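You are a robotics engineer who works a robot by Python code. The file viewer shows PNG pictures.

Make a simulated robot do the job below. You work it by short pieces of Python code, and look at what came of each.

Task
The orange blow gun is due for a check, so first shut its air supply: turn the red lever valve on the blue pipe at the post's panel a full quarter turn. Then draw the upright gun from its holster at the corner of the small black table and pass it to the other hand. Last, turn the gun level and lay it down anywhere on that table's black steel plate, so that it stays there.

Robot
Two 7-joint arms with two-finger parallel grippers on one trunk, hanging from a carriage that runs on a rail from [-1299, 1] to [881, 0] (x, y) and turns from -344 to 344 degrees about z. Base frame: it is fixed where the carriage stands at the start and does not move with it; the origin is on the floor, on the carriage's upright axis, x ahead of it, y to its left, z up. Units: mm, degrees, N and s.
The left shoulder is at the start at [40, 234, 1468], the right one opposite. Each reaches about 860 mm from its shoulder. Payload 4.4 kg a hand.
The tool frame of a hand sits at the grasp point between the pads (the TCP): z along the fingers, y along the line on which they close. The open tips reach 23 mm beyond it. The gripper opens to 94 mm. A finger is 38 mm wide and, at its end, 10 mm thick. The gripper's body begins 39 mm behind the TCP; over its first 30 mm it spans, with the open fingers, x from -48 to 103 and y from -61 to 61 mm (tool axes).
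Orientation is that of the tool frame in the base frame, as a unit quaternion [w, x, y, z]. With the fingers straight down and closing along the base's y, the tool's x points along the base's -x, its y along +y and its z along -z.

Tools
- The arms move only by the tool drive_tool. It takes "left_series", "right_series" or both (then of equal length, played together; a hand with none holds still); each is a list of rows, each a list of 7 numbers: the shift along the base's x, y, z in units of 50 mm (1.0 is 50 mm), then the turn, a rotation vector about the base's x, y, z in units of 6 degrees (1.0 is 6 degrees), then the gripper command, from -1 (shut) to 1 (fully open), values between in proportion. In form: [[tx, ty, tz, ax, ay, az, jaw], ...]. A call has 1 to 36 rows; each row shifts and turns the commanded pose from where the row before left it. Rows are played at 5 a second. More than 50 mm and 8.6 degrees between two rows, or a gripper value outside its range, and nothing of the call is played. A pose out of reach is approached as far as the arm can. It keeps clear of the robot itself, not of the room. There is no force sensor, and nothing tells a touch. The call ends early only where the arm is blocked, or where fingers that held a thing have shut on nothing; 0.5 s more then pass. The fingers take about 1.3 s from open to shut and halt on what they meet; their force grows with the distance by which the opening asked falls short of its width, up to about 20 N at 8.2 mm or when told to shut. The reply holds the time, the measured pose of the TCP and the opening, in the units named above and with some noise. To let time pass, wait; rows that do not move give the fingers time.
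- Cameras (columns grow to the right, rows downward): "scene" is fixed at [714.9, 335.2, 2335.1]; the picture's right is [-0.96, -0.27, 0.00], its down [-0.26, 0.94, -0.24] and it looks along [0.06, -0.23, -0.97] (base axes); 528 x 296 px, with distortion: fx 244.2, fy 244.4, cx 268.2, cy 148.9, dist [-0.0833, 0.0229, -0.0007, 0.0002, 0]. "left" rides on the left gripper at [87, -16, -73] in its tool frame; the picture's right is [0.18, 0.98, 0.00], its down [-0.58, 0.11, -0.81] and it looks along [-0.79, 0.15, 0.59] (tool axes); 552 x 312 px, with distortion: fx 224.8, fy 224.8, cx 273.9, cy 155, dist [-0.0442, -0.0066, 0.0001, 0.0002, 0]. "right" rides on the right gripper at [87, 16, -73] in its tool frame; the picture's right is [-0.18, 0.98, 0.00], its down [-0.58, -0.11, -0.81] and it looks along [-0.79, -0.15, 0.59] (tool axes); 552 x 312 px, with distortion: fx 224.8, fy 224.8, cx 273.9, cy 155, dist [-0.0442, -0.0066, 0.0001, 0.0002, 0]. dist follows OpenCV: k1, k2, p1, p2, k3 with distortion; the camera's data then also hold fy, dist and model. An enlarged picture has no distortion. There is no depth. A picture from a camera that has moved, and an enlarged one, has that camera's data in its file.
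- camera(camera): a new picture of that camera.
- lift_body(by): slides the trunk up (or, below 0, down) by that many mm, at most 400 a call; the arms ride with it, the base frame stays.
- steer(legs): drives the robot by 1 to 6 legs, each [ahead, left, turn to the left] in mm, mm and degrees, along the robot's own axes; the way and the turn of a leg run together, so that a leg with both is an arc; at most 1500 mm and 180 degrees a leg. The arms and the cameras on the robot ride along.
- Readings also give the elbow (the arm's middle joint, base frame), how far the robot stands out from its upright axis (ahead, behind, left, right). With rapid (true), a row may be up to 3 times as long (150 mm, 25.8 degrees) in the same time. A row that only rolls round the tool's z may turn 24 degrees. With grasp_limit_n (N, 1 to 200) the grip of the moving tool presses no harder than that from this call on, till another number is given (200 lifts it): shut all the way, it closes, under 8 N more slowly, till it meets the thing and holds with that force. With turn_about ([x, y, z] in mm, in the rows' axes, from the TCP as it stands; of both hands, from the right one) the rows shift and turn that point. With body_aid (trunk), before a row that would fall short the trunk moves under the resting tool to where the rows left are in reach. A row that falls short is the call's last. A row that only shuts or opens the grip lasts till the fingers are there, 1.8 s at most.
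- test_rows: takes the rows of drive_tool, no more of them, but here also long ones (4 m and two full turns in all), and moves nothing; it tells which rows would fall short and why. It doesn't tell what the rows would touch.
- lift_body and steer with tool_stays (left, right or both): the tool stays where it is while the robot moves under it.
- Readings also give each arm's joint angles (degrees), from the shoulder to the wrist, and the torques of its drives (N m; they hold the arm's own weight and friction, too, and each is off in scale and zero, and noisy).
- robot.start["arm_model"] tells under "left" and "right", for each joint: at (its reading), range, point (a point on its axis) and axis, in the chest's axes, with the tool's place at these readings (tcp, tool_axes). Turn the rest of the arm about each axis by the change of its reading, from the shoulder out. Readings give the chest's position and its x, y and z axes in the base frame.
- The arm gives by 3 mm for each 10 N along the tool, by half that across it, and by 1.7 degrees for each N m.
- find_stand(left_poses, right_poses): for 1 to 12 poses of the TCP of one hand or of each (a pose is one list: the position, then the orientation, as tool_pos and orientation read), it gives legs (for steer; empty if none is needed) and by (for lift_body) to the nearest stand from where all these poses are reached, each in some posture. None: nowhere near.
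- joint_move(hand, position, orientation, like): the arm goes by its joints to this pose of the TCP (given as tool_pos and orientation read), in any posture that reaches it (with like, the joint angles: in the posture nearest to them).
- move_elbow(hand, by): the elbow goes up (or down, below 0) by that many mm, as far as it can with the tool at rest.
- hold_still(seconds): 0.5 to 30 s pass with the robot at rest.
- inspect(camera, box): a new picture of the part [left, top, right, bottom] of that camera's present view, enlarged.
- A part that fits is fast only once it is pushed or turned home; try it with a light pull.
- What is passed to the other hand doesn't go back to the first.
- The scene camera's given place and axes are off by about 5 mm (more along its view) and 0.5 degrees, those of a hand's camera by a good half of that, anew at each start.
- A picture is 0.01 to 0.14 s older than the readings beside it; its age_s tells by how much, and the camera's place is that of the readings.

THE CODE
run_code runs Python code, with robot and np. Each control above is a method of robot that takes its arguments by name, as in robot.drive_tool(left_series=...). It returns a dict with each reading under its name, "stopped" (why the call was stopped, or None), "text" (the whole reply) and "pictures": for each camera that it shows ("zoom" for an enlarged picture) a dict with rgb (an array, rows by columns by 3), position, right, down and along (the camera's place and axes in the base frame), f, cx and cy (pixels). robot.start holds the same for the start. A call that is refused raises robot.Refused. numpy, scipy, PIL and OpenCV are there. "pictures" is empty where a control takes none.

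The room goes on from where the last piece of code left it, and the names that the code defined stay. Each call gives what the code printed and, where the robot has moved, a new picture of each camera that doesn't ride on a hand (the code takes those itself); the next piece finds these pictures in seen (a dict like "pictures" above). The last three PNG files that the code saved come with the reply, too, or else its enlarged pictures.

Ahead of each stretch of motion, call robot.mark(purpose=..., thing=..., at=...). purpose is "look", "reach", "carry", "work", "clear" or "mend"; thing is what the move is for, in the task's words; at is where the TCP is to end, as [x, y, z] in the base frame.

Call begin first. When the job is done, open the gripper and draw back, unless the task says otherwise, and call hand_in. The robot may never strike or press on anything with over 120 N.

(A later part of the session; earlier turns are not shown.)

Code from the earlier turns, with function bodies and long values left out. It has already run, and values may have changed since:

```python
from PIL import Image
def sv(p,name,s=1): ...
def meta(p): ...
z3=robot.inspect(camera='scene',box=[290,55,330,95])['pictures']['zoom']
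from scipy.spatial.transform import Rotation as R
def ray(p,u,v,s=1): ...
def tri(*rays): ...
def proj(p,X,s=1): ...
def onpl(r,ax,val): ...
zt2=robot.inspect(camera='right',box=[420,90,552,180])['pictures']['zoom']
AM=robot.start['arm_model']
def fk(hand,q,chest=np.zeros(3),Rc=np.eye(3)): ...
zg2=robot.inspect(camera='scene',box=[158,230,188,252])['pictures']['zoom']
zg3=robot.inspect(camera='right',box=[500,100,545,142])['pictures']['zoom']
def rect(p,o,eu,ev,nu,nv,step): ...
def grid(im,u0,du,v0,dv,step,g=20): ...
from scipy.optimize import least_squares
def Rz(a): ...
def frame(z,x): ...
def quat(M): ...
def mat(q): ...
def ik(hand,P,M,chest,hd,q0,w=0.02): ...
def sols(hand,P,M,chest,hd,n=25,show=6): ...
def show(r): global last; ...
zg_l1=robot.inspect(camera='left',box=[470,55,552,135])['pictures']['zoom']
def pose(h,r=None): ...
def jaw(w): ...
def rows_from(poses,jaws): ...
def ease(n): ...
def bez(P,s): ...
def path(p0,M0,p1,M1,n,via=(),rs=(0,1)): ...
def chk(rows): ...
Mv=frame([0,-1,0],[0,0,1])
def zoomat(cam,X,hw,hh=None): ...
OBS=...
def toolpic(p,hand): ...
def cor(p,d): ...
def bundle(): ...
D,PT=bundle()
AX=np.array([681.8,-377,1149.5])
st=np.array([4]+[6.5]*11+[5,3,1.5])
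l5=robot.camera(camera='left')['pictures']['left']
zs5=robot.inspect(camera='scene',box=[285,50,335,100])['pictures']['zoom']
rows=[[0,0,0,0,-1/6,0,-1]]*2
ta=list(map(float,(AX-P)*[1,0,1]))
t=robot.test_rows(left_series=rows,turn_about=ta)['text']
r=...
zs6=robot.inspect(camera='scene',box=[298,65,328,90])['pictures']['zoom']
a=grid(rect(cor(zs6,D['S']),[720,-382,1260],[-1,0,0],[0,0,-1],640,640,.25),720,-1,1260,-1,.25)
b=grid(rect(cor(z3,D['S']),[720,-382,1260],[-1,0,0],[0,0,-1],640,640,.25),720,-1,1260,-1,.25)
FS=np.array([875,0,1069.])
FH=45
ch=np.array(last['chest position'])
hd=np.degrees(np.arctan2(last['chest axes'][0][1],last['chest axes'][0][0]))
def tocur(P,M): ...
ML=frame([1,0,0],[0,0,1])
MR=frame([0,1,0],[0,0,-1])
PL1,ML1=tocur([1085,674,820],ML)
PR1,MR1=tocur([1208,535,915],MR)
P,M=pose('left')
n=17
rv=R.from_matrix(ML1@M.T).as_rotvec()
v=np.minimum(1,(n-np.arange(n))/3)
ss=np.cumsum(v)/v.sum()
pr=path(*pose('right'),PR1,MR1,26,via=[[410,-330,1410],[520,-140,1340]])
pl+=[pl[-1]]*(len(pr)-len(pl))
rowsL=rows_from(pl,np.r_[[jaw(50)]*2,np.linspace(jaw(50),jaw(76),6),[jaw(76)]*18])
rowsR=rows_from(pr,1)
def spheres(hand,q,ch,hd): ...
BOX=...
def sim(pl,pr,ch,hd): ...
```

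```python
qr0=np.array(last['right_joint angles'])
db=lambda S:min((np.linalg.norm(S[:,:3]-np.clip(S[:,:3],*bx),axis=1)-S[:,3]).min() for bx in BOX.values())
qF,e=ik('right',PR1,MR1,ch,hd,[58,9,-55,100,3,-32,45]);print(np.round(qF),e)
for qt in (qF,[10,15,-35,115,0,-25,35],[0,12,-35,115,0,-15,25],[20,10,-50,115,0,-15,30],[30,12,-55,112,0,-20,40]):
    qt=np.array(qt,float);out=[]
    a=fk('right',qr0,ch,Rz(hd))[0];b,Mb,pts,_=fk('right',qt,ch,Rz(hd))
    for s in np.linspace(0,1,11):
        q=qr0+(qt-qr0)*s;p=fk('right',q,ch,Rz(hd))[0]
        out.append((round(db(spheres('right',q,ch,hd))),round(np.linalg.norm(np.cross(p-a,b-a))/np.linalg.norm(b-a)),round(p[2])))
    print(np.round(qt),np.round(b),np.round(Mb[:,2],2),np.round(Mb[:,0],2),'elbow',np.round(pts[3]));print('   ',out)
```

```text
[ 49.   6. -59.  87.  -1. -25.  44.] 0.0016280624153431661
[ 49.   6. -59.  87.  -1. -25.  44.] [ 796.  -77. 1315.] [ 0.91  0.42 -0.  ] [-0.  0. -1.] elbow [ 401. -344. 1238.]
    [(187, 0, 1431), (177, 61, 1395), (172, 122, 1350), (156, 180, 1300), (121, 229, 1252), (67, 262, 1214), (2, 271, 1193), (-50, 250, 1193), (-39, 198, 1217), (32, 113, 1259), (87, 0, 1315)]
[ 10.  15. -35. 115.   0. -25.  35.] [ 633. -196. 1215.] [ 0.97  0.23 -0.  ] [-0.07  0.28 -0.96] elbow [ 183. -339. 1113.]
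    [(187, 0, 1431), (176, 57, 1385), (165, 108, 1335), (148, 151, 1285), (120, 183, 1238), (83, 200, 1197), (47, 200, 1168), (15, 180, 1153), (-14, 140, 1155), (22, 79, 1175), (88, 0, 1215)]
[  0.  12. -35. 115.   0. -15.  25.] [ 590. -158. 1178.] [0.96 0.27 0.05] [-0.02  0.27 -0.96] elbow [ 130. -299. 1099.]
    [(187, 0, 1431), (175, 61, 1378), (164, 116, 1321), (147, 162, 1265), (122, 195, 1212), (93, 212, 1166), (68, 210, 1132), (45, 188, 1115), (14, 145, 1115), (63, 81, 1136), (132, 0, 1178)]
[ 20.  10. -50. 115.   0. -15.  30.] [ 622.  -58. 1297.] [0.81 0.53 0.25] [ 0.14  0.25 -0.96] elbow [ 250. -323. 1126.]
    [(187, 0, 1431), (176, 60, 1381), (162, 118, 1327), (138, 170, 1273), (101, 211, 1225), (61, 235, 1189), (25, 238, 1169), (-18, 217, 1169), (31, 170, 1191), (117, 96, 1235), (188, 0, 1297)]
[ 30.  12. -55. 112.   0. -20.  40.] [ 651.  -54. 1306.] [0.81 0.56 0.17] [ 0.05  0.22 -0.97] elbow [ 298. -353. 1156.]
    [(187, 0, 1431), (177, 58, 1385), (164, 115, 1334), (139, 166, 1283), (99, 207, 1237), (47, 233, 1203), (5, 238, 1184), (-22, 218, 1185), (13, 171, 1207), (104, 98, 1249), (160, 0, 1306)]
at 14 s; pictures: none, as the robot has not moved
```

```python
from scipy.optimize import minimize
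rg=np.array(AM['right']['range'])
a0=fk('right',qr0,ch,Rz(hd))[0]
def ev(qt):
    b=fk('right',qt,ch,Rz(hd))[0];out=[]
    for s in np.linspace(0.1,1,10):
        q=qr0+(qt-qr0)*s;p=fk('right',q,ch,Rz(hd))[0]
        out.append((db(spheres('right',q,ch,hd)),np.linalg.norm(np.cross(p-a0,b-a0))/np.linalg.norm(b-a0),p[2]-min(a0[2],b[2])))
    return np.array(out)
W=np.array([1,1,1,1,.3,.3,.3])
def f(qt):
    o=ev(qt);return np.r_[(qt-qF)*W*.1,np.maximum(0,110-o[:,0]),np.maximum(0,o[:,1]-160),np.maximum(0,-35-o[:,2])]
for q0 in([0,50,-30,135,60,-60,35],[20,20,-60,135,90,-80,35],[-10,30,-20,135,0,-50,35]):
    s=least_squares(f,q0,bounds=(rg[:,0]+8,rg[:,1]-8),max_nfev=40);qt=s.x
    b,Mb,pts,_=fk('right',qt,ch,Rz(hd))
    print(round(s.cost,1),np.round(qt),np.round(b),np.round(Mb[:,2],2),np.round(Mb[:,0],2),'elbow',np.round(pts[3]),'wrist',np.round(pts[5]));print(np.round(ev(qt)).T)
```

```text
25.8 [ 12.  44. -38. 125.  59. -59.  36.] [ 482. -258. 1123.] [ 0.45  0.54 -0.71] [-0.9   0.25 -0.37] elbow [ 121. -493. 1197.] wrist [ 410. -346. 1238.]
[[188. 188. 183. 174. 162. 149. 134. 122. 110. 110.]
 [ 37.  69.  95. 112. 119. 116. 103.  79.  44.   0.]
 [269. 226. 183. 141. 101.  66.  37.  15.   3.   0.]]
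13.3 [ 34.  21. -73. 120.  86. -79.  44.] [ 382.  -27. 1147.] [-0.44  0.65 -0.61] [-0.89 -0.43  0.18] elbow [ 288. -407. 1178.] wrist [ 453. -133. 1247.]
[[197. 199. 193. 179. 161. 133. 110. 110. 153. 190.]
 [ 53.  99. 133. 154. 160. 151. 128.  93.  49.   0.]
 [232. 175. 120.  70.  30.   2. -13. -17. -11.   0.]]
28.2 [ -4.  33. -36. 124.   7. -53.  60.] [ 482. -259. 1061.] [ 0.74  0.12 -0.66] [-0.61  0.54 -0.58] elbow [  64. -411. 1144.] wrist [ 362. -278. 1169.]
[[186. 186. 182. 172. 157. 141. 126. 110. 116. 118.]
 [ 51.  95. 128. 151. 160. 156. 137. 104.  58.   0.]
 [318. 263. 207. 153. 103.  60.  26.   4.  -5.   0.]]
at 14 s; pictures: none, as the robot has not moved
```

```python
for via in ([[360,-420,1150],[480,-120,1150]],[[380,-400,1220],[500,-140,1200]],[[400,-400,1280],[520,-160,1250]],[[350,-450,1050],[470,-120,1050]]):
    pr=path(*pose('right'),PR1,MR1,26,via=via,rs=(0.1,1));rowsR=rows_from(pr,1);chk(rowsR)
    print(round(db(np.array([[*p[0],75] for p in pr]))),robot.test_rows(left_series=rowsL,right_series=rowsR)['text'])
```

```text
rows 26 max mm 41.7 max deg 4.6
85 right hand would fall short: row 8, 9, 10, 11, 12, 18, 19, 20, 21, 22, 23, 24, 25 (row 8: joint 4 at its end (1 is at the shoulder); short by 7.0 mm and 1.0 degrees; another posture of the arm reaches the last pose; with body_aid the robot looks for a place from which the rows are in reach)
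rows 26 max mm 38.0 max deg 4.6
73 right hand would fall short: row 9, 10, 11, 12, 19, 20, 21, 22, 23, 24, 25, 26 (row 9: joint 4 at its end (1 is at the shoulder); short by 27.0 mm and 5.0 degrees; another posture of the arm reaches the last pose; with body_aid the robot looks for a place from which the rows are in reach)
rows 26 max mm 35.1 max deg 4.6
57 right hand would fall short: row 10, 11, 12, 19, 20, 21, 22, 23, 24, 25, 26 (row 10: joint 4 at its end (1 is at the shoulder); short by 23.0 mm and 4.0 degrees; another posture of the arm reaches the last pose; with body_aid the robot looks for a place from which the rows are in reach)
rows 26 max mm 48.4 max deg 4.6
85 right hand would fall short: row 11, 12, 13, 14, 15, 16, 17, 18, 19, 21, 25 (row 11: joint 1, 2 at its end (1 is at the shoulder); short by 9.0 mm and 1.0 degrees; another posture of the arm reaches the last pose; with body_aid the robot looks for a place from which the rows are in reach)
at 14 s; pictures: scene
```

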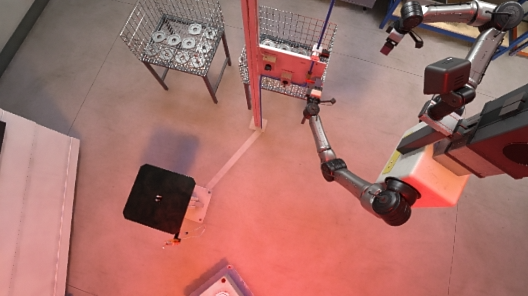

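```python
robot.mark(purpose='clear',thing='red lever valve',at=list(map(float,np.round(PL1))))
r=robot.drive_tool(left_series=[[0,0,0,0,0,0,jaw(50)]]+rowsL[:19]);show(r)
zs7=robot.inspect(camera='scene',box=[298,65,328,90])['pictures']['zoom']
a=grid(rect(cor(zs7,D['S']),[720,-382,1260],[-1,0,0],[0,0,-1],640,640,.25),720,-1,1260,-1,.25)
Image.fromarray(a).save('a.png')
l6=robot.camera(camera='left')['pictures']['left'];sv(l6,'b.png',2)
```

```text
stopped: None
t: 19.2
left_tool_pos: [863.6, 95.4, 1215.9]
left_orientation: [0.38, 0.594, -0.384, 0.596]
left_width: 76.5
left_joint angles: [21.4, 36.9, -12.3, 82.1, -60.0, 40.9, -78.5]
left_joint torques: [15.77, 9.77, 5.92, 6.3, 0.56, -0.31, -0.2]
left_elbow: [495.7, 364.2, 1198.1]
right_tool_pos: [372.5, -512.3, 1430.0]
right_orientation: [0.0, 0.175, 0.985, 0.0]
right_width: 94.1
right_joint angles: [-5.0, 114.6, 11.7, 122.7, 113.9, -81.8, 34.6]
right_joint torques: [7.41, 12.19, 10.22, -3.74, -0.07, -0.38, 0.09]
right_elbow: [52.4, -567.0, 1625.6]
left joints allow a turn about the tool's z of: [100.0, -320.0]
trunk travel left (down, up): [-605.0, 165.0]
robot x, y, heading: [167.3, 2.5, -20.0]
stands out: [670.0, 94.0, 529.0, 655.0]
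chest position: [169.0, -1.1, 1469.0]
chest axes: [[0.9388, -0.3443, 0.0], [0.3443, 0.9388, 0.0], [0.0001, 0.0, 1.0]]
at 19 s; pictures: scene, a.png, b.png
```

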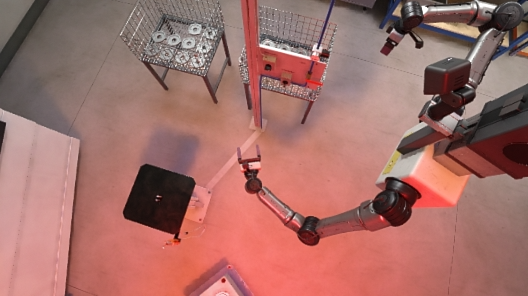

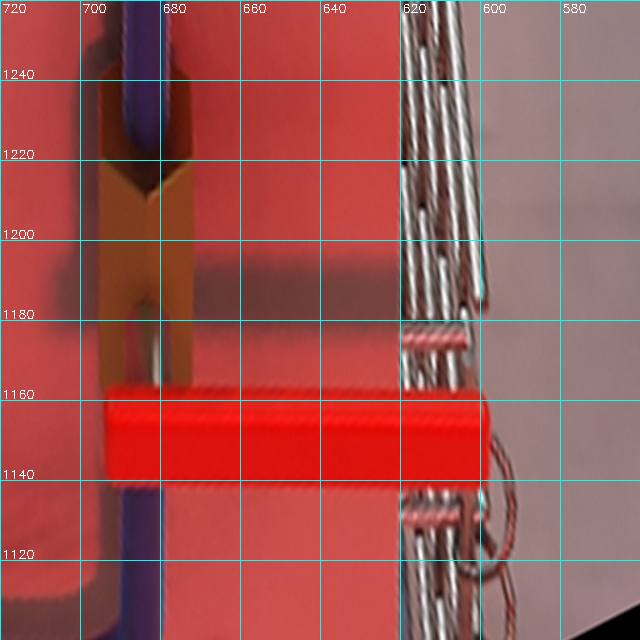

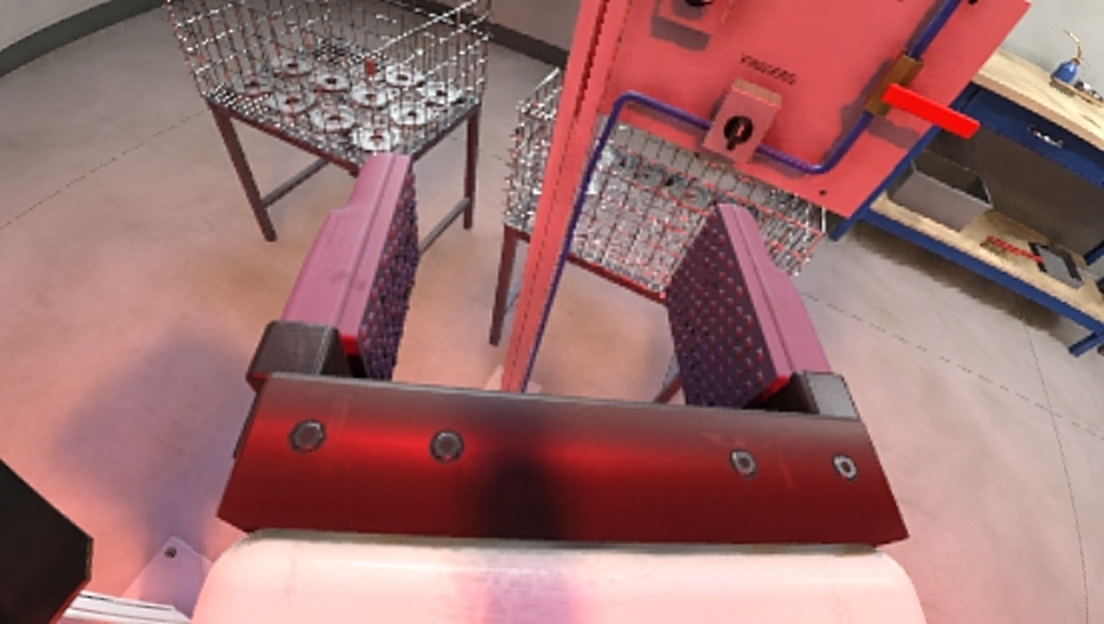

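```python
qt=np.array([12,44,-38,126,59,-59,36.]);b,Mb,_,_=fk('right',qt,ch,Rz(hd))
robot.mark(purpose='reach',thing='orange blow gun',at=list(map(float,np.round(PR1))))
r=robot.joint_move(hand='right',position=list(map(float,b)),orientation=quat(Mb),like=list(map(float,qt)));show(r)
pr=path(*pose('right'),PR1,MR1,14,via=[[590,-130,1180]]);rowsR=rows_from(pr,1);chk(rowsR)
sim([pose('left')]*len(pr),pr,ch,hd)
print(robot.test_rows(right_series=rowsR)['text'])
```

```text
stopped: None
t: 22.5
left_tool_pos: [863.9, 95.5, 1216.0]
left_orientation: [0.381, 0.594, -0.384, 0.596]
left_width: 76.5
left_joint angles: [21.5, 37.1, -12.5, 82.2, -59.8, 40.7, -78.5]
left_joint torques: [16.07, 9.3, 5.96, 5.96, 0.62, -0.15, -0.22]
left_elbow: [496.6, 365.1, 1195.0]
right_tool_pos: [479.9, -252.3, 1129.7]
right_orientation: [0.223, 0.06, 0.92, 0.316]
right_width: 94.1
right_joint angles: [12.5, 43.8, -38.1, 125.9, 59.1, -59.4, 36.1]
right_joint torques: [7.73, 6.37, 7.61, 8.91, 0.05, 0.16, 0.19]
right_elbow: [121.8, -496.3, 1196.7]
trunk travel left (down, up): [-605.0, 165.0]
robot x, y, heading: [167.3, 2.5, -20.0]
stands out: [671.0, 94.0, 530.0, 561.0]
chest position: [168.6, -0.3, 1467.4]
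chest axes: [[0.9388, -0.3444, 0.0001], [0.3444, 0.9388, 0.0], [-0.0001, 0.0001, 1.0]]
rows 14 max mm 39.8 max deg 5.7
0 arm-arm 408 L 415 R 115 0 0 [ 12.  44. -38. 126.  59. -59.  36.]
2 arm-arm 381 L 415 R 108 0 0 [ 13.  40. -39. 126.  52. -59.  37.]
4 arm-arm 326 L 415 R 104 0 0 [ 16.  32. -42. 125.  40. -58.  36.]
6 arm-arm 269 L 415 R 115 0 0 [ 20.  24. -44. 122.  30. -55.  33.]
8 arm-arm 211 L 415 R 129 0 0 [ 25.  17. -46. 116.  22. -50.  29.]
10 arm-arm 157 L 415 R 126 0 0 [ 31.  10. -47. 107.  17. -42.  26.]
12 arm-arm 117 L 415 R 116 0 0 [ 38.   3. -48.  95.  13. -32.  22.]
14 arm-arm 108 L 415 R 109 0 0 [ 42.   0. -48.  87.  11. -26.  20.]
every row is in reach
at 23 s; pictures: scene
```

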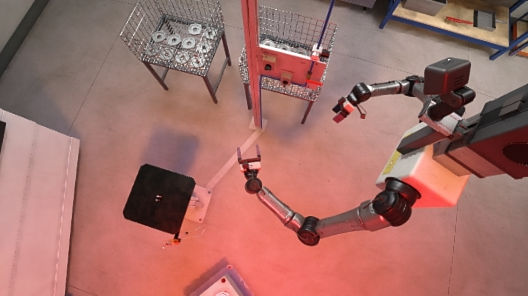

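```python
r=robot.drive_tool(right_series=rowsR);show(r)
def leg(h0,dx,dth):
    a=np.radians(h0+dth/2);k=1 if dth==0 else np.radians(dth/2)/np.sin(np.radians(dth/2))
    return [float(dx*k*np.cos(a)),float(-dx*k*np.sin(a)),float(dth)]
ql=last['left_joint angles'];qr=last['right_joint angles']
for x,h in [(170,-20),(195,-10),(220,0),(245,10),(270,20),(295,30),(320,40),(330,45),(450,45),(600,45),(750,45),(875,45)]:
    c=np.array([x,0,1469.]);print(x,h,round(db(spheres('left',ql,c,h))),round(db(spheres('right',qr,c,h))))
print('low',round(db(spheres('left',ql,FS,45))),round(db(spheres('right',qr,FS,45))))
print('one leg',[round(db(spheres('right',qr,np.array([170+705*s,0,1469.]),-20+65*s))) for s in np.linspace(0,1,11)])
```

```text
stopped: None
t: 25.9
left_tool_pos: [863.7, 95.6, 1215.8]
left_orientation: [0.38, 0.594, -0.384, 0.596]
left_width: 76.5
left_joint angles: [21.5, 37.1, -12.5, 82.2, -59.8, 40.7, -78.5]
left_joint torques: [16.4, 9.69, 5.99, 6.11, 0.61, -0.18, -0.22]
left_elbow: [496.6, 365.1, 1195.0]
right_tool_pos: [798.0, -78.9, 1314.9]
right_orientation: [0.69, -0.154, 0.69, 0.155]
right_width: 94.1
right_joint angles: [42.5, 0.0, -47.7, 86.7, 12.6, -25.7, 18.9]
right_joint torques: [17.47, -4.66, 7.33, 10.44, -0.29, 0.41, 0.22]
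right_elbow: [385.2, -302.1, 1202.6]
right joints allow a turn about the tool's z of: [70.0, -330.0]
trunk travel left (down, up): [-605.0, 165.0]
robot x, y, heading: [167.2, 2.5, -20.0]
stands out: [673.0, 94.0, 530.0, 304.0]
chest position: [168.5, -0.2, 1467.4]
chest axes: [[0.9388, -0.3443, -0.0001], [0.3443, 0.9388, 0.0], [0.0001, 0.0, 1.0]]
170 -20 418 107
195 -10 531 100
220 0 548 99
245 10 576 138
270 20 618 164
295 30 675 169
320 40 673 188
330 45 669 204
450 45 609 201
600 45 559 201
750 45 504 201
875 45 460 203
low 112 45
one leg [107, 68, 50, 76, 81, 94, 111, 131, 152, 176, 203]
at 26 s; pictures: scene
```

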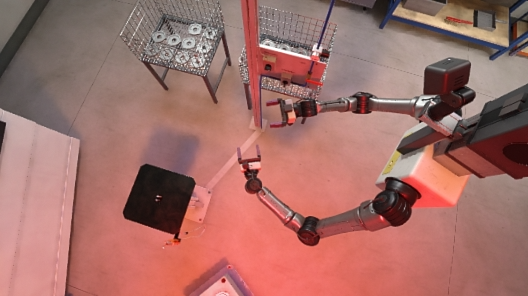

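```python
robot.mark(purpose='reach',thing='orange blow gun',at=[1085,674,820])
r=robot.steer(legs=[leg(-20.1,120,45),leg(24.9,584,20.1)]);show(r)
l7=robot.camera(camera='left')['pictures']['left'];sv(l7,'a.png',2)
zg7=zoomat('left',[1211,674,800],70);sv(zg7,'b.png',2)
```

```text
stopped: None
t: 31.6
left_tool_pos: [1068.0, 674.0, 1215.6]
left_orientation: [-0.001, 0.709, 0.002, 0.705]
left_width: 76.5
left_joint angles: [21.5, 37.3, -12.7, 82.3, -59.9, 40.5, -77.8]
left_joint torques: [15.92, 9.29, 5.99, 6.13, 0.57, -0.22, -0.21]
left_elbow: [670.2, 447.0, 1196.8]
right_tool_pos: [1200.9, 538.6, 1315.7]
right_orientation: [0.496, -0.503, 0.496, 0.504]
right_width: 94.1
right_joint angles: [42.4, 0.0, -47.7, 86.7, 12.6, -25.7, 18.9]
right_joint torques: [17.11, -4.52, 6.95, 10.22, -0.25, 0.45, 0.12]
right_elbow: [1235.7, 72.2, 1206.5]
trunk travel left (down, up): [-605.0, 165.0]
robot x, y, heading: [869.5, 0.1, 45.5]
stands out: [673.0, 94.0, 531.0, 305.0]
chest position: [871.7, 0.6, 1467.1]
chest axes: [[0.7003, 0.7139, 0.0], [-0.7139, 0.7003, -0.0001], [-0.0001, 0.0, 1.0]]
at 32 s; pictures: scene, a.png, b.png
```

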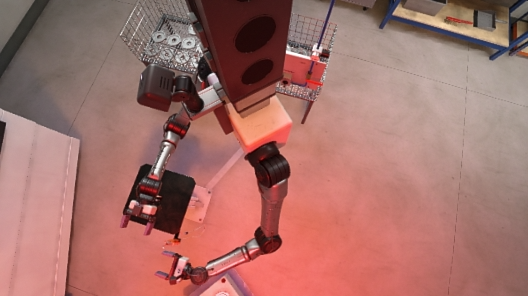

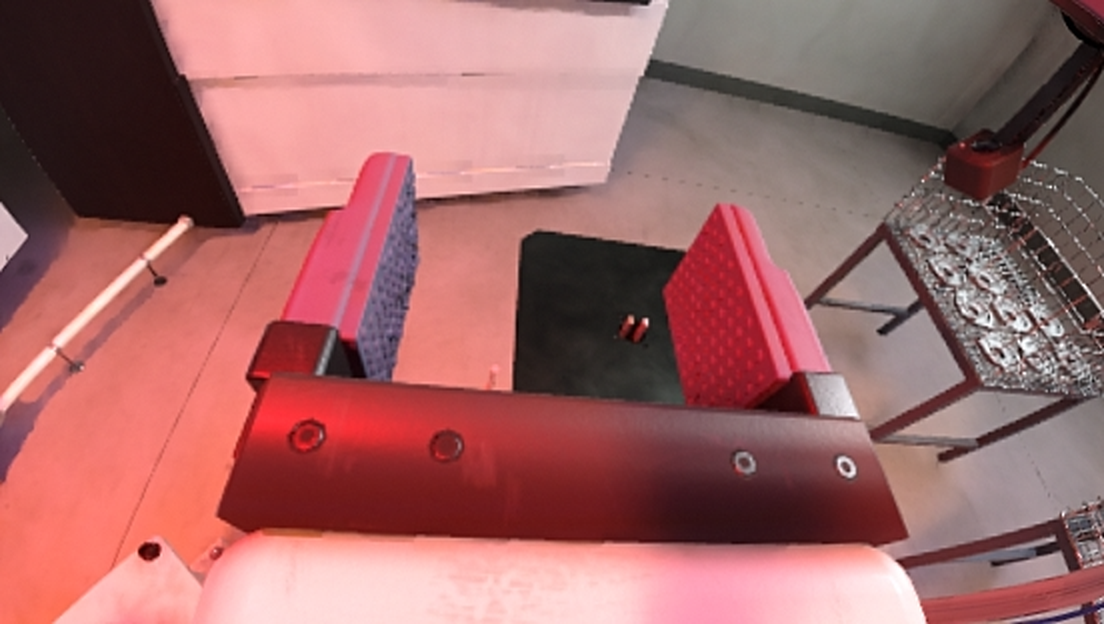

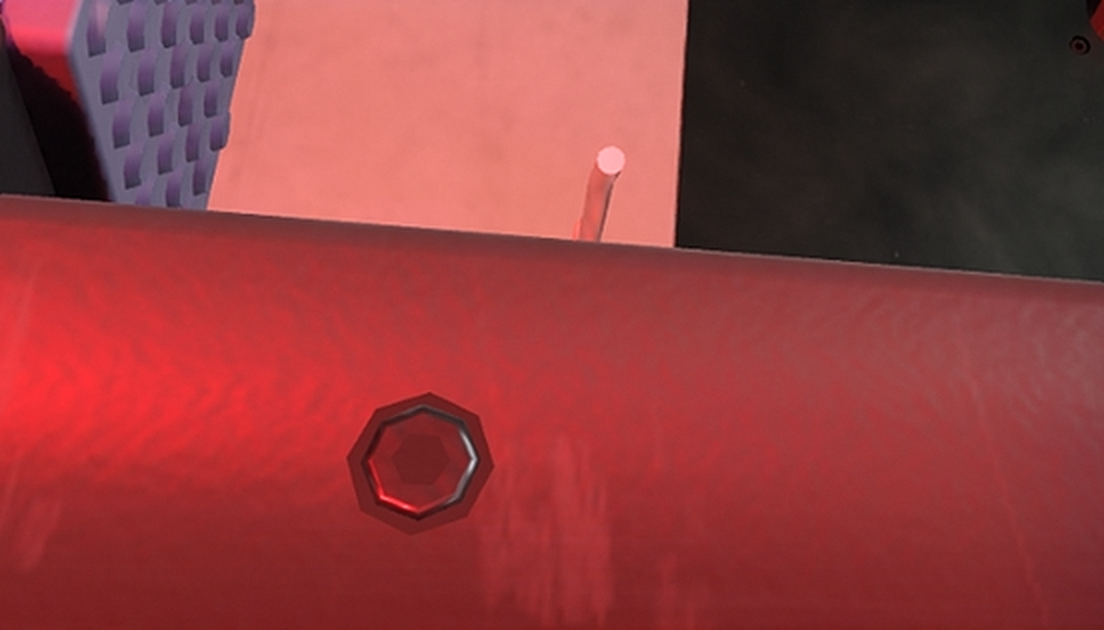

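```python
zt7=robot.inspect(camera='left',box=[240,105,360,185])['pictures']['zoom'];sv(zt7,'a.png',2)
OBS['ntip'].append(('L',zg7,610,160,2));OBS['tc4'].append(('L',l7,522,240,2));OBS['pbolt'].append(('L',l7,149,551,2))
OBS['scrB'].append(('L',l6,823,192,2))
D,PT=bundle()
for k in('ntip','hTF-','hTF+','tc1','tc2','tc3','tc4','fbolt1'):print(k,PT[k])
```

```text
{'L': [-3.08, -2.41, 3.55, 0.39, -0.0, 0.16], 'R': [-0.54, 0.43, 0.5, 0.01, 0.48, -0.02], 'S': [1.52, -1.4, 7.16, 0.27, 0.56, -0.67]} [ 25.9 -48.2  39.   21.3] rms 3.936420173938396
ntip [1181.8  674.3  966.4]
hTF- [1185.5  660.3  726. ]
hTF+ [1184.   690.5  726.7]
tc1 [1223.1  638.7  748.3]
tc2 [1563.8  267.2  740.9]
tc3 [1222.3  265.   749.4]
tc4 [1557.3  637.1  751.8]
fbolt1 [1265.1  321.3   11.2]
at 32 s; pictures: a.png
```

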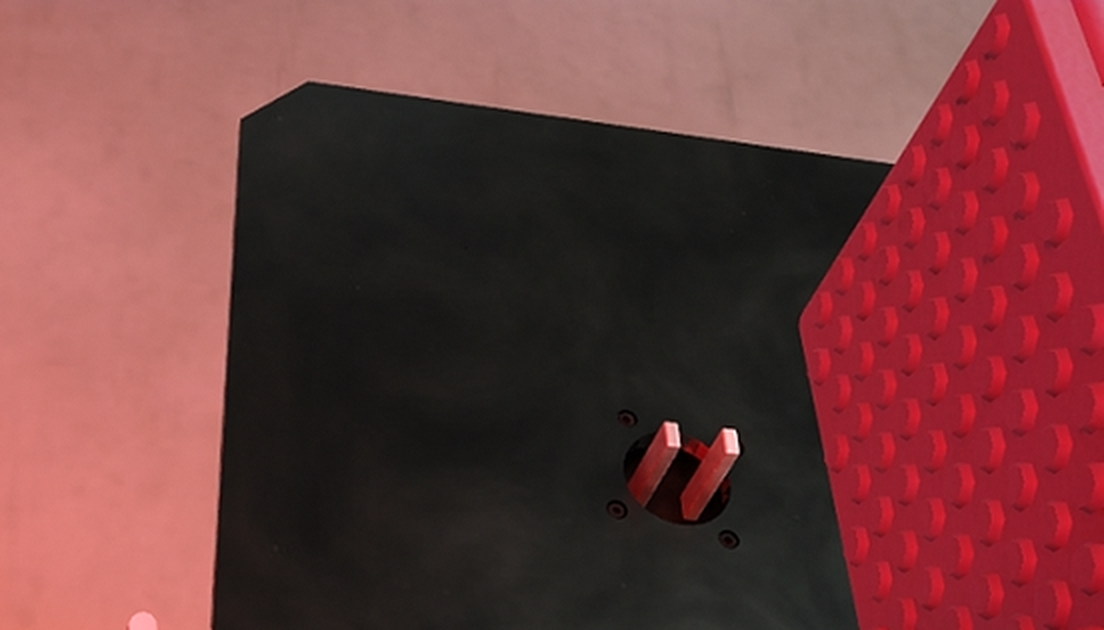

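```python
OBS['pbolt'].pop();OBS['tc4'][-1]=('L',zt7,241,119,2)
r=robot.lift_body(by=-395);show(r)
l8=robot.camera(camera='left')['pictures']['left'];sv(l8,'a.png',2)
zg8=zoomat('left',[1195,675,785],130,75);sv(zg8,'b.png',2)
r8=robot.camera(camera='right')['pictures']['right'];sv(r8,'c.png',2)
```

```text
stopped: None
t: 36.8
left_tool_pos: [1068.6, 673.5, 821.3]
left_orientation: [-0.001, 0.709, 0.002, 0.706]
left_width: 76.5
left_joint angles: [21.5, 37.3, -12.7, 82.4, -59.9, 40.5, -77.8]
left_joint torques: [15.51, 9.1, 6.02, 5.86, 0.67, -0.14, -0.25]
left_elbow: [671.5, 447.6, 802.4]
right_tool_pos: [1199.0, 539.6, 921.7]
right_orientation: [0.495, -0.503, 0.496, 0.506]
right_width: 94.1
right_joint angles: [42.5, 0.1, -47.7, 86.8, 12.6, -25.7, 18.9]
right_joint torques: [17.11, -3.57, 6.86, 9.63, -0.3, 0.55, 0.15]
right_elbow: [1235.9, 70.9, 812.2]
trunk travel left (down, up): [-210.0, 560.0]
robot x, y, heading: [869.9, 0.2, 45.5]
stands out: [673.0, 94.0, 531.0, 305.0]
chest position: [871.0, 0.0, 1073.9]
chest axes: [[0.7002, 0.714, 0.0], [-0.714, 0.7002, 0.0], [-0.0001, 0.0, 1.0]]
at 37 s; pictures: scene, a.png, b.png, c.png
```

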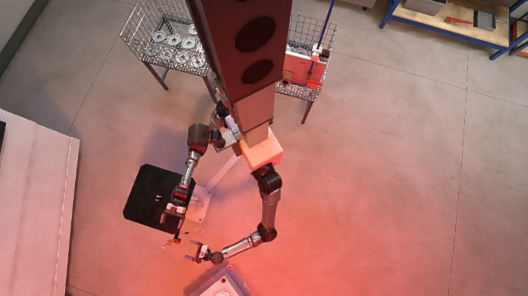

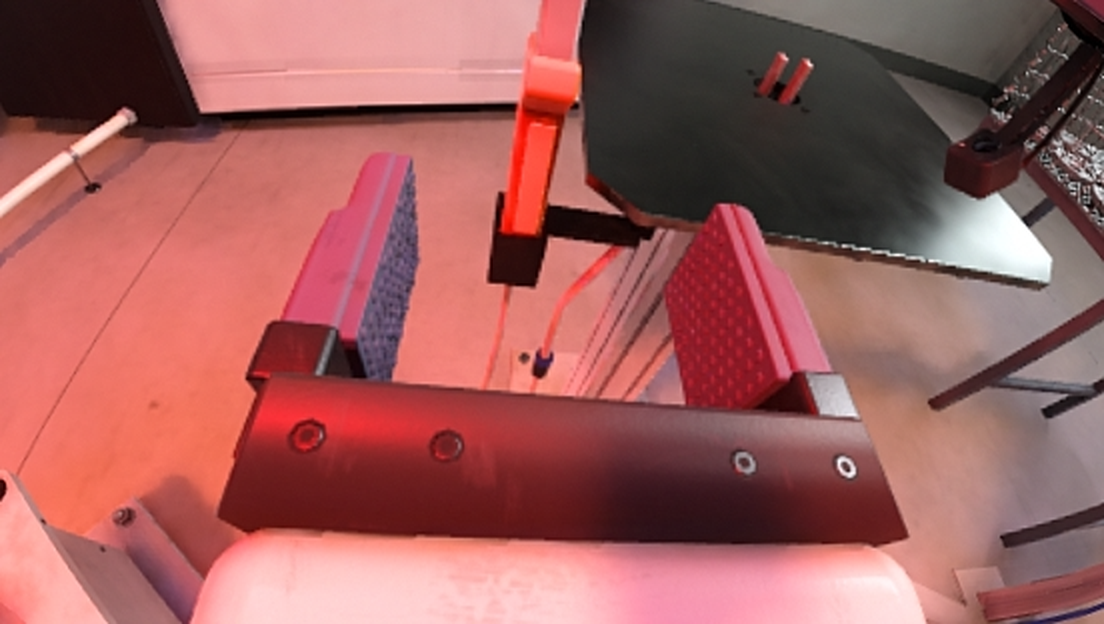

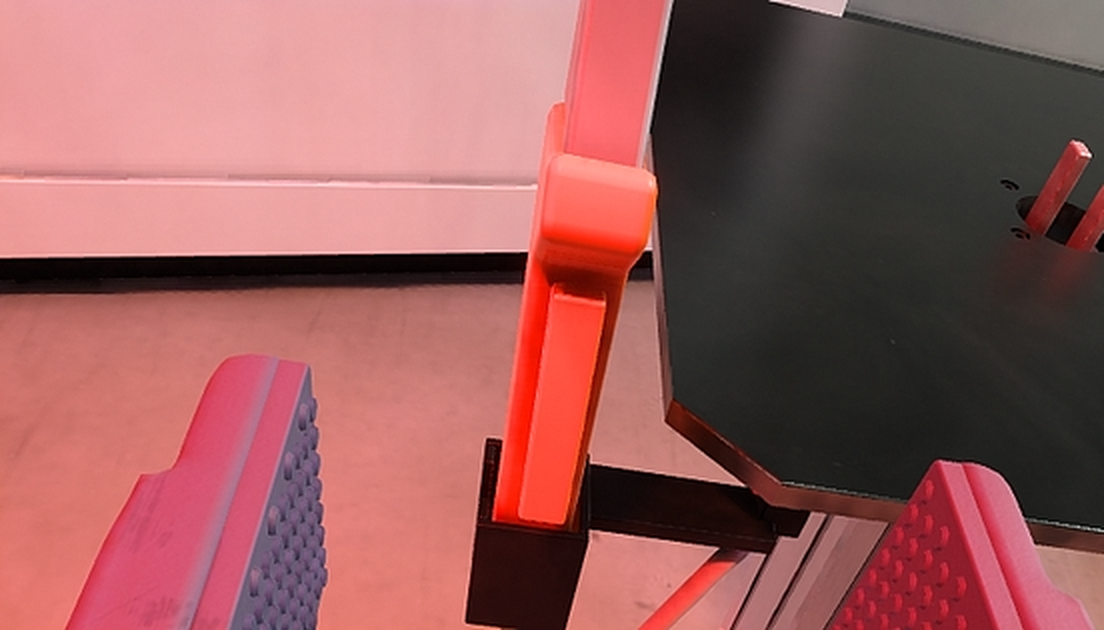

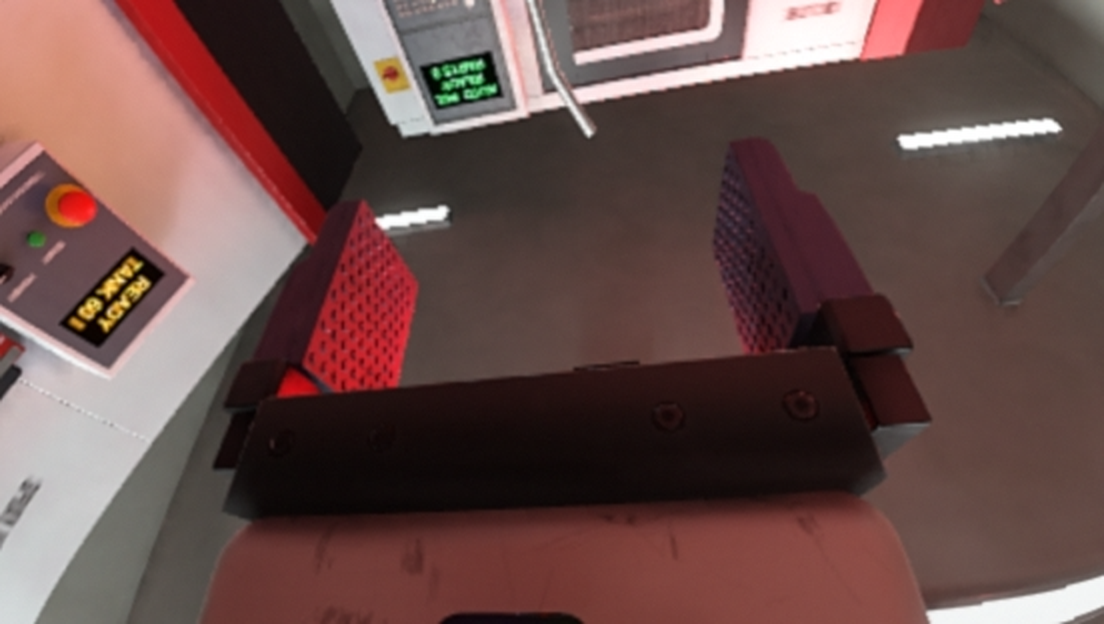

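```python
OBS['ntip'].append(('R',r8,591,134,2))
OBS['hTF-'].append(('L',zg8,587,534,2));OBS['hTF+'].append(('L',zg8,476,525,2));OBS['hBF-'].append(('L',l8,536,288,2))
OBS['tc1'].append(('L',zg8,672,400,2));OBS['tc3'].append(('L',l8,1052,256,2))
OBS['tc0']=[('L',zg8,781,483,2),('S',zg2,702,44,2),('L',zg_l1,395,320,2)]
OBS['pin']=[('L',zg8,1080,146,2),('L',zt7,672,434,2),('R',zt2,338,419,2)]
OBS['sc1']=[('L',zg8,1009,186,2),('L',zt7,626,418,2)]
OBS['sc2']=[('L',zg8,1020,235,2),('L',zt7,616,509,2)]
OBS['trig']=[('L',zg8,567,524,2),('R',zg3,536,194,2),('S',zg2,703,325,2)]
D,PT=bundle()
for k in('ntip','hTF-','hTF+','hBF-','hTB-','trig','tc0','tc1','tc2','tc3','tc4','sc1','sc2','pin','fbolt1'):print(k,PT[k])
c8=cor(zg8,D['L'])
print('horn',onpl(ray(c8,545,205,2),0,1174),onpl(ray(c8,654,215,2),0,1174))
print('handle low',onpl(ray(c8,497,500,2),0,1190),onpl(ray(c8,577,508,2),0,1190))
yy=int(PT['hTF-'][1]+4)
a=grid(rect(cor(zg3,D['R']),[1150,yy,900],[1,0,0],[0,0,-1],440,1000,.25),1150,1,900,-1,.25)
b=grid(rect(cor(zg_l1,D['L']),[1150,yy,900],[1,0,0],[0,0,-1],440,1000,.25),1150,1,900,-1,.25)
Image.fromarray(np.hstack([a,b])).save('a.png')
```

```text
{'L': [-2.92, -2.26, 3.58, 0.45, -0.04, 0.17], 'R': [-0.58, 0.53, 0.53, 0.05, 0.46, -0.02], 'S': [0.54, 0.07, 6.65, 0.33, 0.6, -0.66]} [ 26.2 -48.3  38.7  21.2] rms 0.8949933325323666
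ntip [1182.3  674.2  965.8]
hTF- [1185.6  659.9  725.4]
hTF+ [1184.4  690.9  725.1]
hBF- [1183.6  659.6  683.7]
hTB- [1220.5  659.5  724.6]
trig [1168.   669.2  746.4]
tc0 [1192.2  608.8  748.8]
tc1 [1223.3  638.6  747.4]
tc2 [1564.9  266.8  738.7]
tc3 [1224.1  265.3  748.3]
tc4 [1558.6  638.   749.3]
sc1 [1418.6  472.9  747.5]
sc2 [1373.2  481.3  747.4]
pin [1391.   467.1  777.5]
fbolt1 [1265.2  320.5    8.5]
horn [1174.   685.4  821.1] [1174.   664.5  823.1]
handle low [1190.   686.2  729.8] [1190.   663.6  731. ]
at 37 s; pictures: a.png
```

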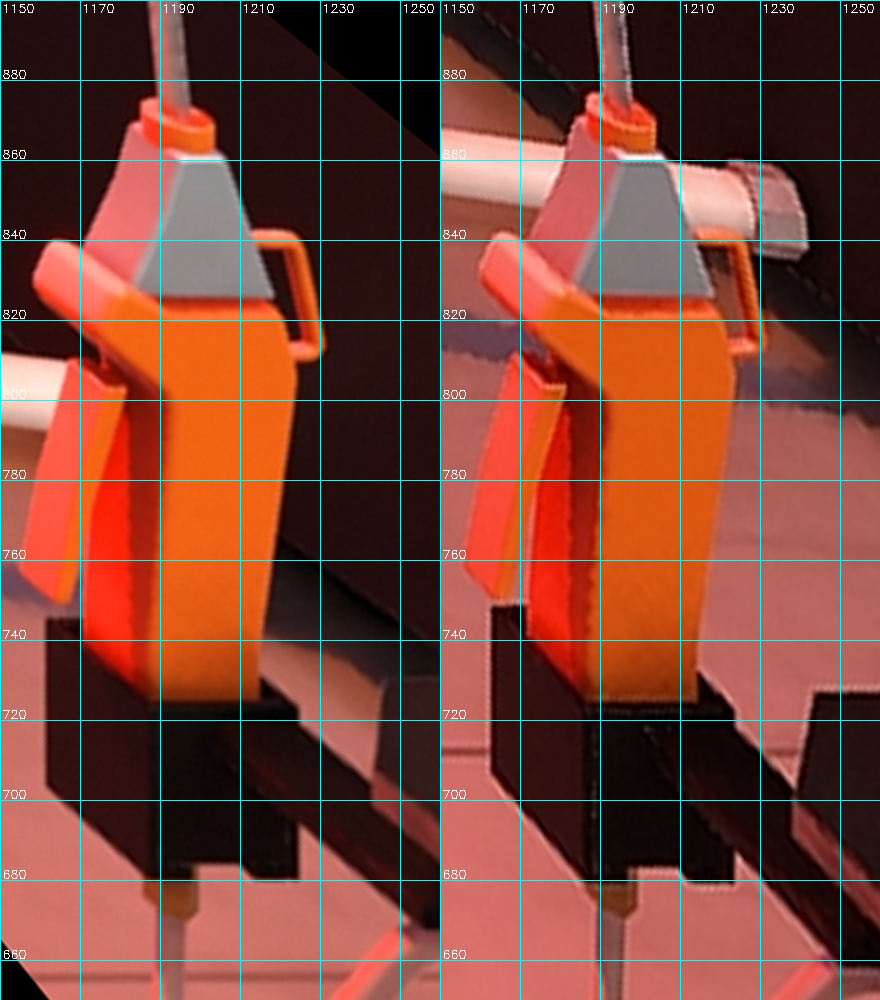

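```python
G=np.array([1200,675,805.])
robot.mark(purpose='reach',thing='orange blow gun',at=list(G))
rows=rows_from(path(*pose('left'),G,ML,8,via=[[1120,675,805]]),np.linspace(jaw(74),jaw(56),8));chk(rows)
t=robot.test_rows(left_series=rows+[[0,0,.8,0,0,0,0]]*5)['text'];print(t)
if 'every row' in t:
    r=robot.drive_tool(left_series=rows);show(r)
    l9=robot.camera(camera='left')['pictures']['left'];sv(l9,'a.png',2)
    zs9=robot.inspect(camera='scene',box=[150,222,205,258])['pictures']['zoom'];sv(zs9,'b.png',2)
```

```text
rows 8 max mm 24.3 max deg 0.1
every row is in reach
stopped: None
t: 39.9
left_tool_pos: [1198.5, 676.2, 804.7]
left_orientation: [0.001, 0.708, 0.002, 0.706]
left_width: 55.1
left_joint angles: [36.8, 23.0, -20.1, 62.4, -64.3, 39.9, -84.3]
left_joint torques: [21.51, 4.49, 4.42, 6.56, 0.67, 0.0, -0.17]
left_elbow: [798.8, 455.0, 811.9]
right_tool_pos: [1199.7, 539.9, 921.1]
right_orientation: [0.495, -0.504, 0.496, 0.505]
right_width: 94.1
right_joint angles: [42.4, 0.1, -47.7, 86.7, 12.5, -25.6, 18.9]
right_joint torques: [17.14, -4.01, 6.49, 9.8, -0.27, 0.41, 0.17]
right_elbow: [1235.9, 70.9, 812.2]
left joints allow a turn about the tool's z of: [90.0, -320.0]
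trunk travel left (down, up): [-210.0, 560.0]
robot x, y, heading: [869.9, 0.2, 45.5]
stands out: [756.0, 94.0, 445.0, 305.0]
chest position: [871.0, 0.0, 1073.9]
chest axes: [[0.7002, 0.714, 0.0], [-0.714, 0.7002, 0.0], [0.0, 0.0, 1.0]]
at 40 s; pictures: scene, a.png, b.png
```

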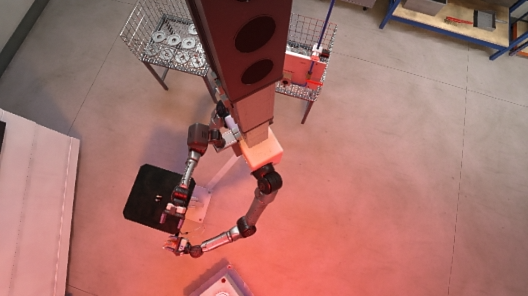

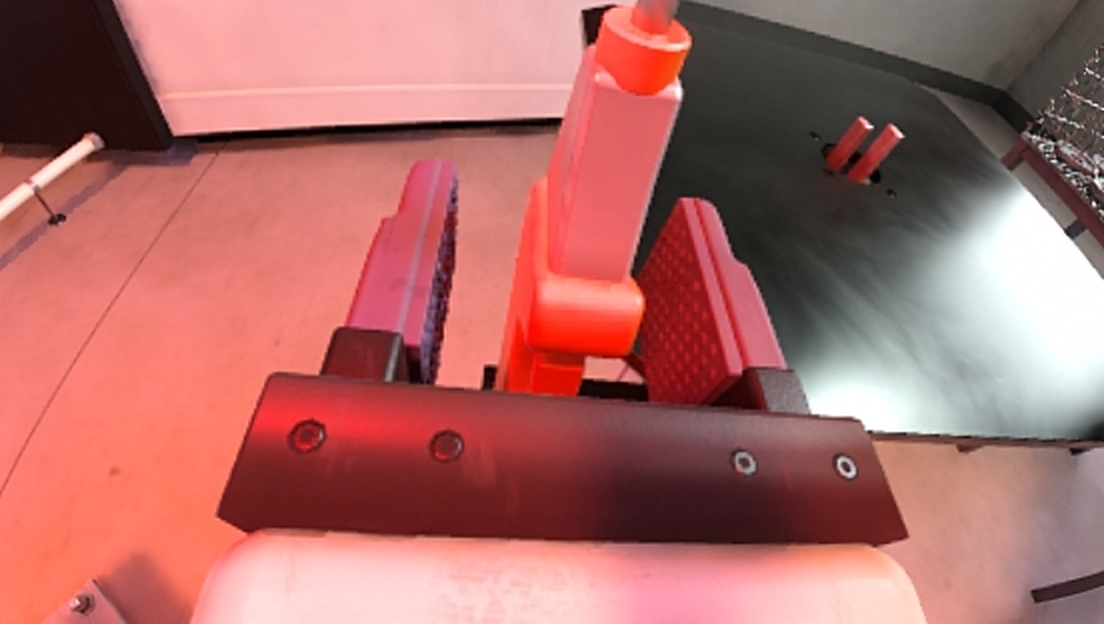

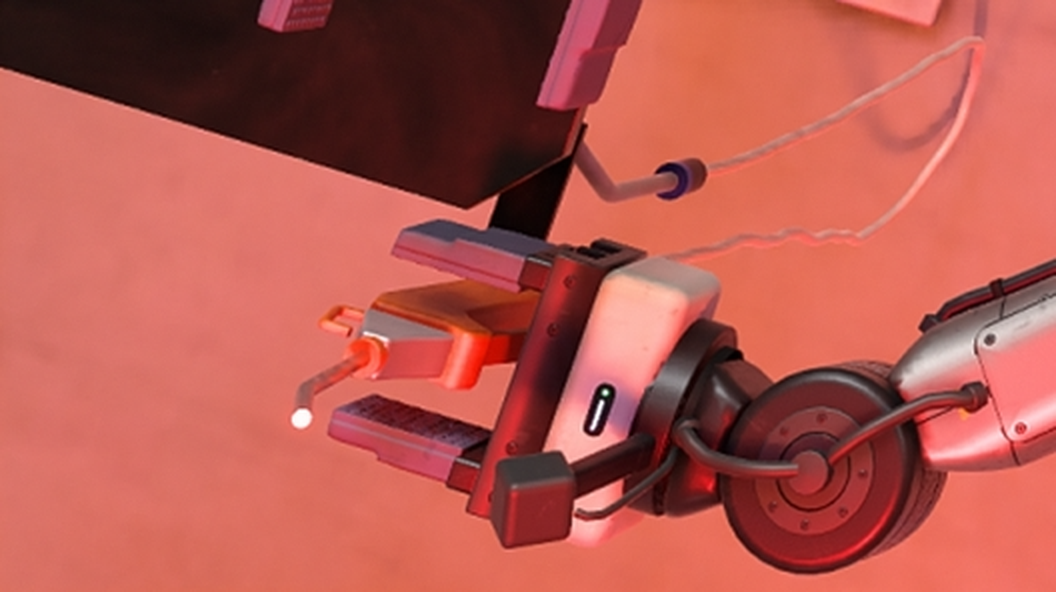

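```python
r=robot.drive_tool(left_series=[[0,0,0,0,0,0,-1]]);print(r['left_width'],r['left_tool_pos'],r['left_joint torques'])
l10=robot.camera(camera='left')['pictures']['left']
if 17<r['left_width']<27:
    robot.mark(purpose='carry',thing='orange blow gun',at=[1200,675,1010])
    st=[5,10,13,15,17,20,26,30,30,22,12,5];print(sum(st))
    r=robot.drive_tool(left_series=[[0,0,s/50,0,0,0,-1] for s in st]);show(r)
    l11=robot.camera(camera='left')['pictures']['left']
    r11=robot.camera(camera='right')['pictures']['right'];sv(r11,'a.png',2)
    Image.fromarray(np.hstack([l10['rgb'],l11['rgb']])).save('b.png')
    zs11=robot.inspect(camera='scene',box=[130,205,230,275])['pictures']['zoom'];sv(zs11,'c.png',2)
```

```text
22.1 [1198.4, 676.4, 804.9] [21.17, 4.15, 4.5, 6.73, 0.63, -0.07, -0.26]
205
stopped: None
t: 43.7
left_tool_pos: [1199.6, 678.2, 1008.6]
left_orientation: [0.0, 0.708, 0.001, 0.707]
left_width: 22.1
left_joint angles: [52.8, 36.6, -33.7, 80.2, -76.9, 32.2, -45.2]
left_joint torques: [23.06, 4.56, 7.27, 5.03, 0.38, -0.78, -0.22]
left_elbow: [765.8, 527.9, 906.5]
right_tool_pos: [1199.6, 539.9, 921.0]
right_orientation: [0.497, -0.503, 0.497, 0.503]
right_width: 94.1
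right_joint angles: [42.4, 0.1, -47.7, 86.7, 12.5, -25.6, 18.9]
right_joint torques: [17.5, -4.0, 6.67, 10.26, -0.29, 0.45, 0.14]
right_elbow: [1235.9, 70.9, 812.2]
left joints allow a turn about the tool's z of: [120.0, -320.0]
trunk travel left (down, up): [-210.0, 560.0]
robot x, y, heading: [869.9, 0.2, 45.5]
stands out: [745.0, 94.0, 525.0, 305.0]
chest position: [870.9, -0.1, 1073.9]
chest axes: [[0.7002, 0.714, 0.0], [-0.714, 0.7002, 0.0], [0.0, 0.0, 1.0]]
at 44 s; pictures: scene, a.png, b.png, c.png
```

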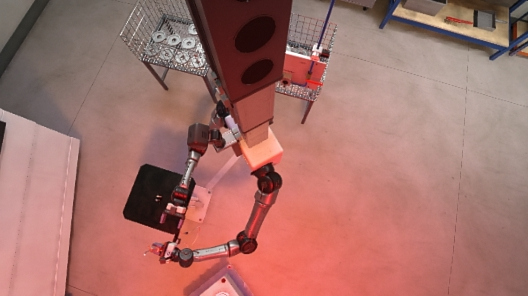

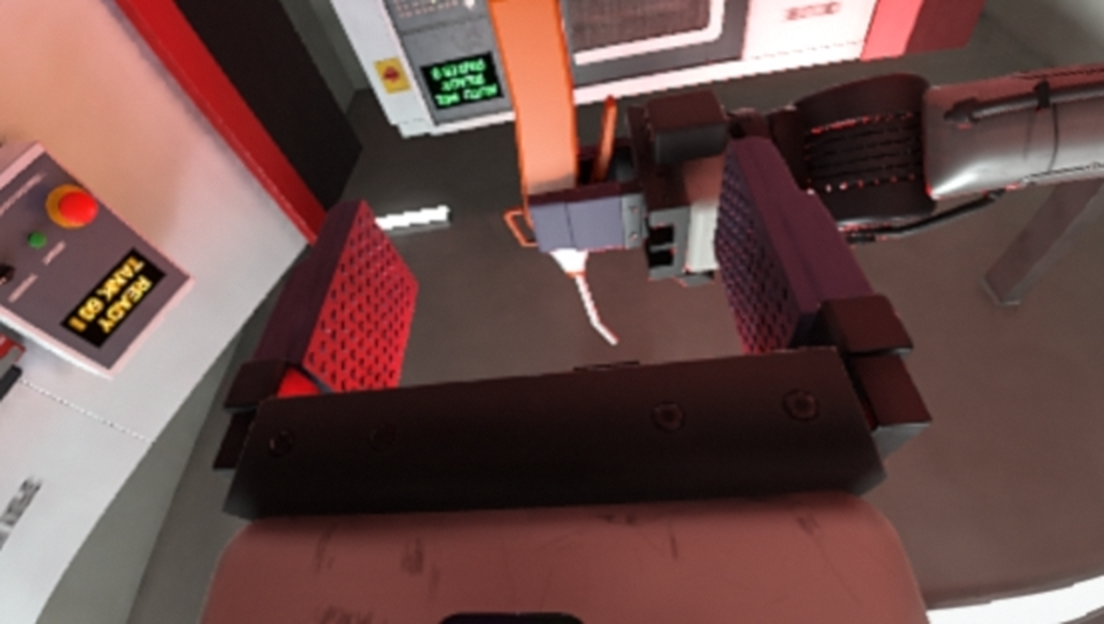

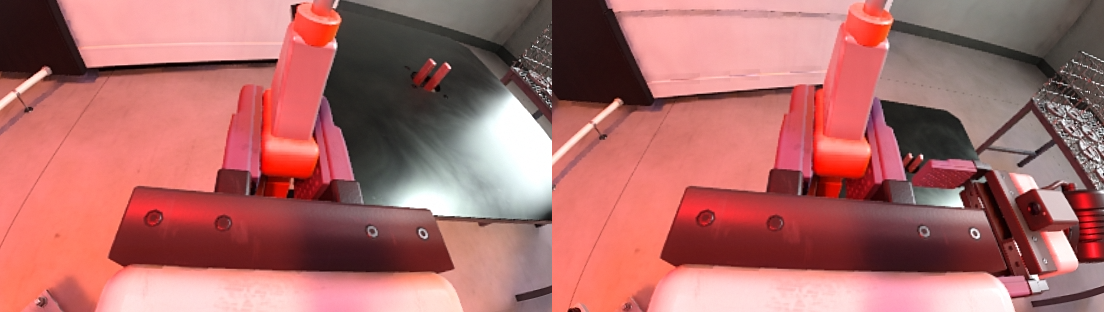

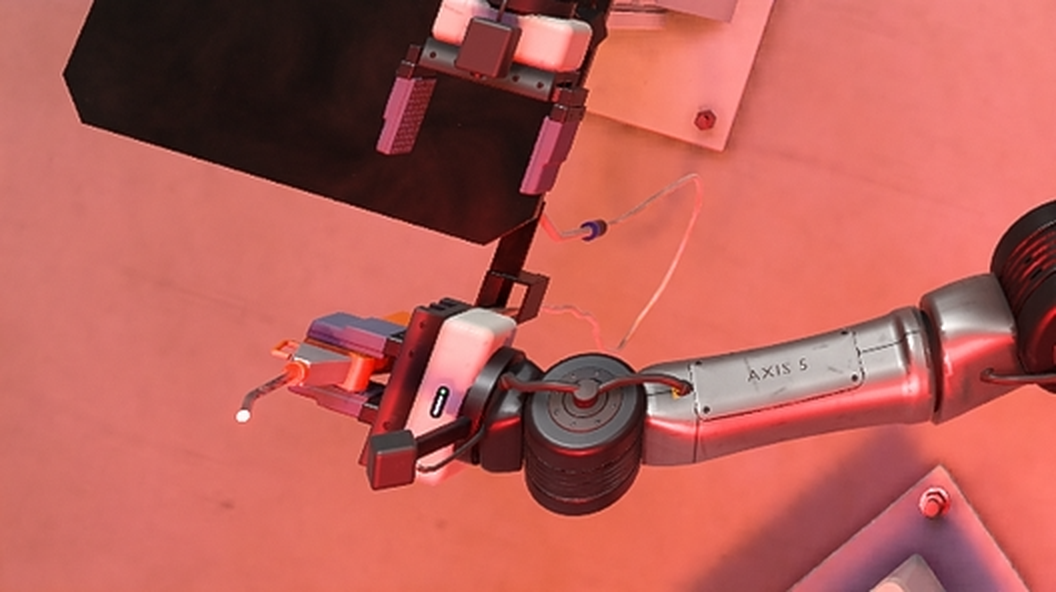

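```python
zr11=robot.inspect(camera='right',box=[200,0,360,130])['pictures']['zoom']
a=grid(rect(cor(zr11,D['R']),[1110,666,1080],[1,0,0],[0,0,-1],640,880,.25),1110,1,1080,-1,.25)
Image.fromarray(a).save('a.png')
zs=robot.inspect(camera='scene',box=[165,222,205,254])['pictures']['zoom'];sv(zs,'b.png',2)
```

```text
at 44 s; pictures: a.png, b.png
```

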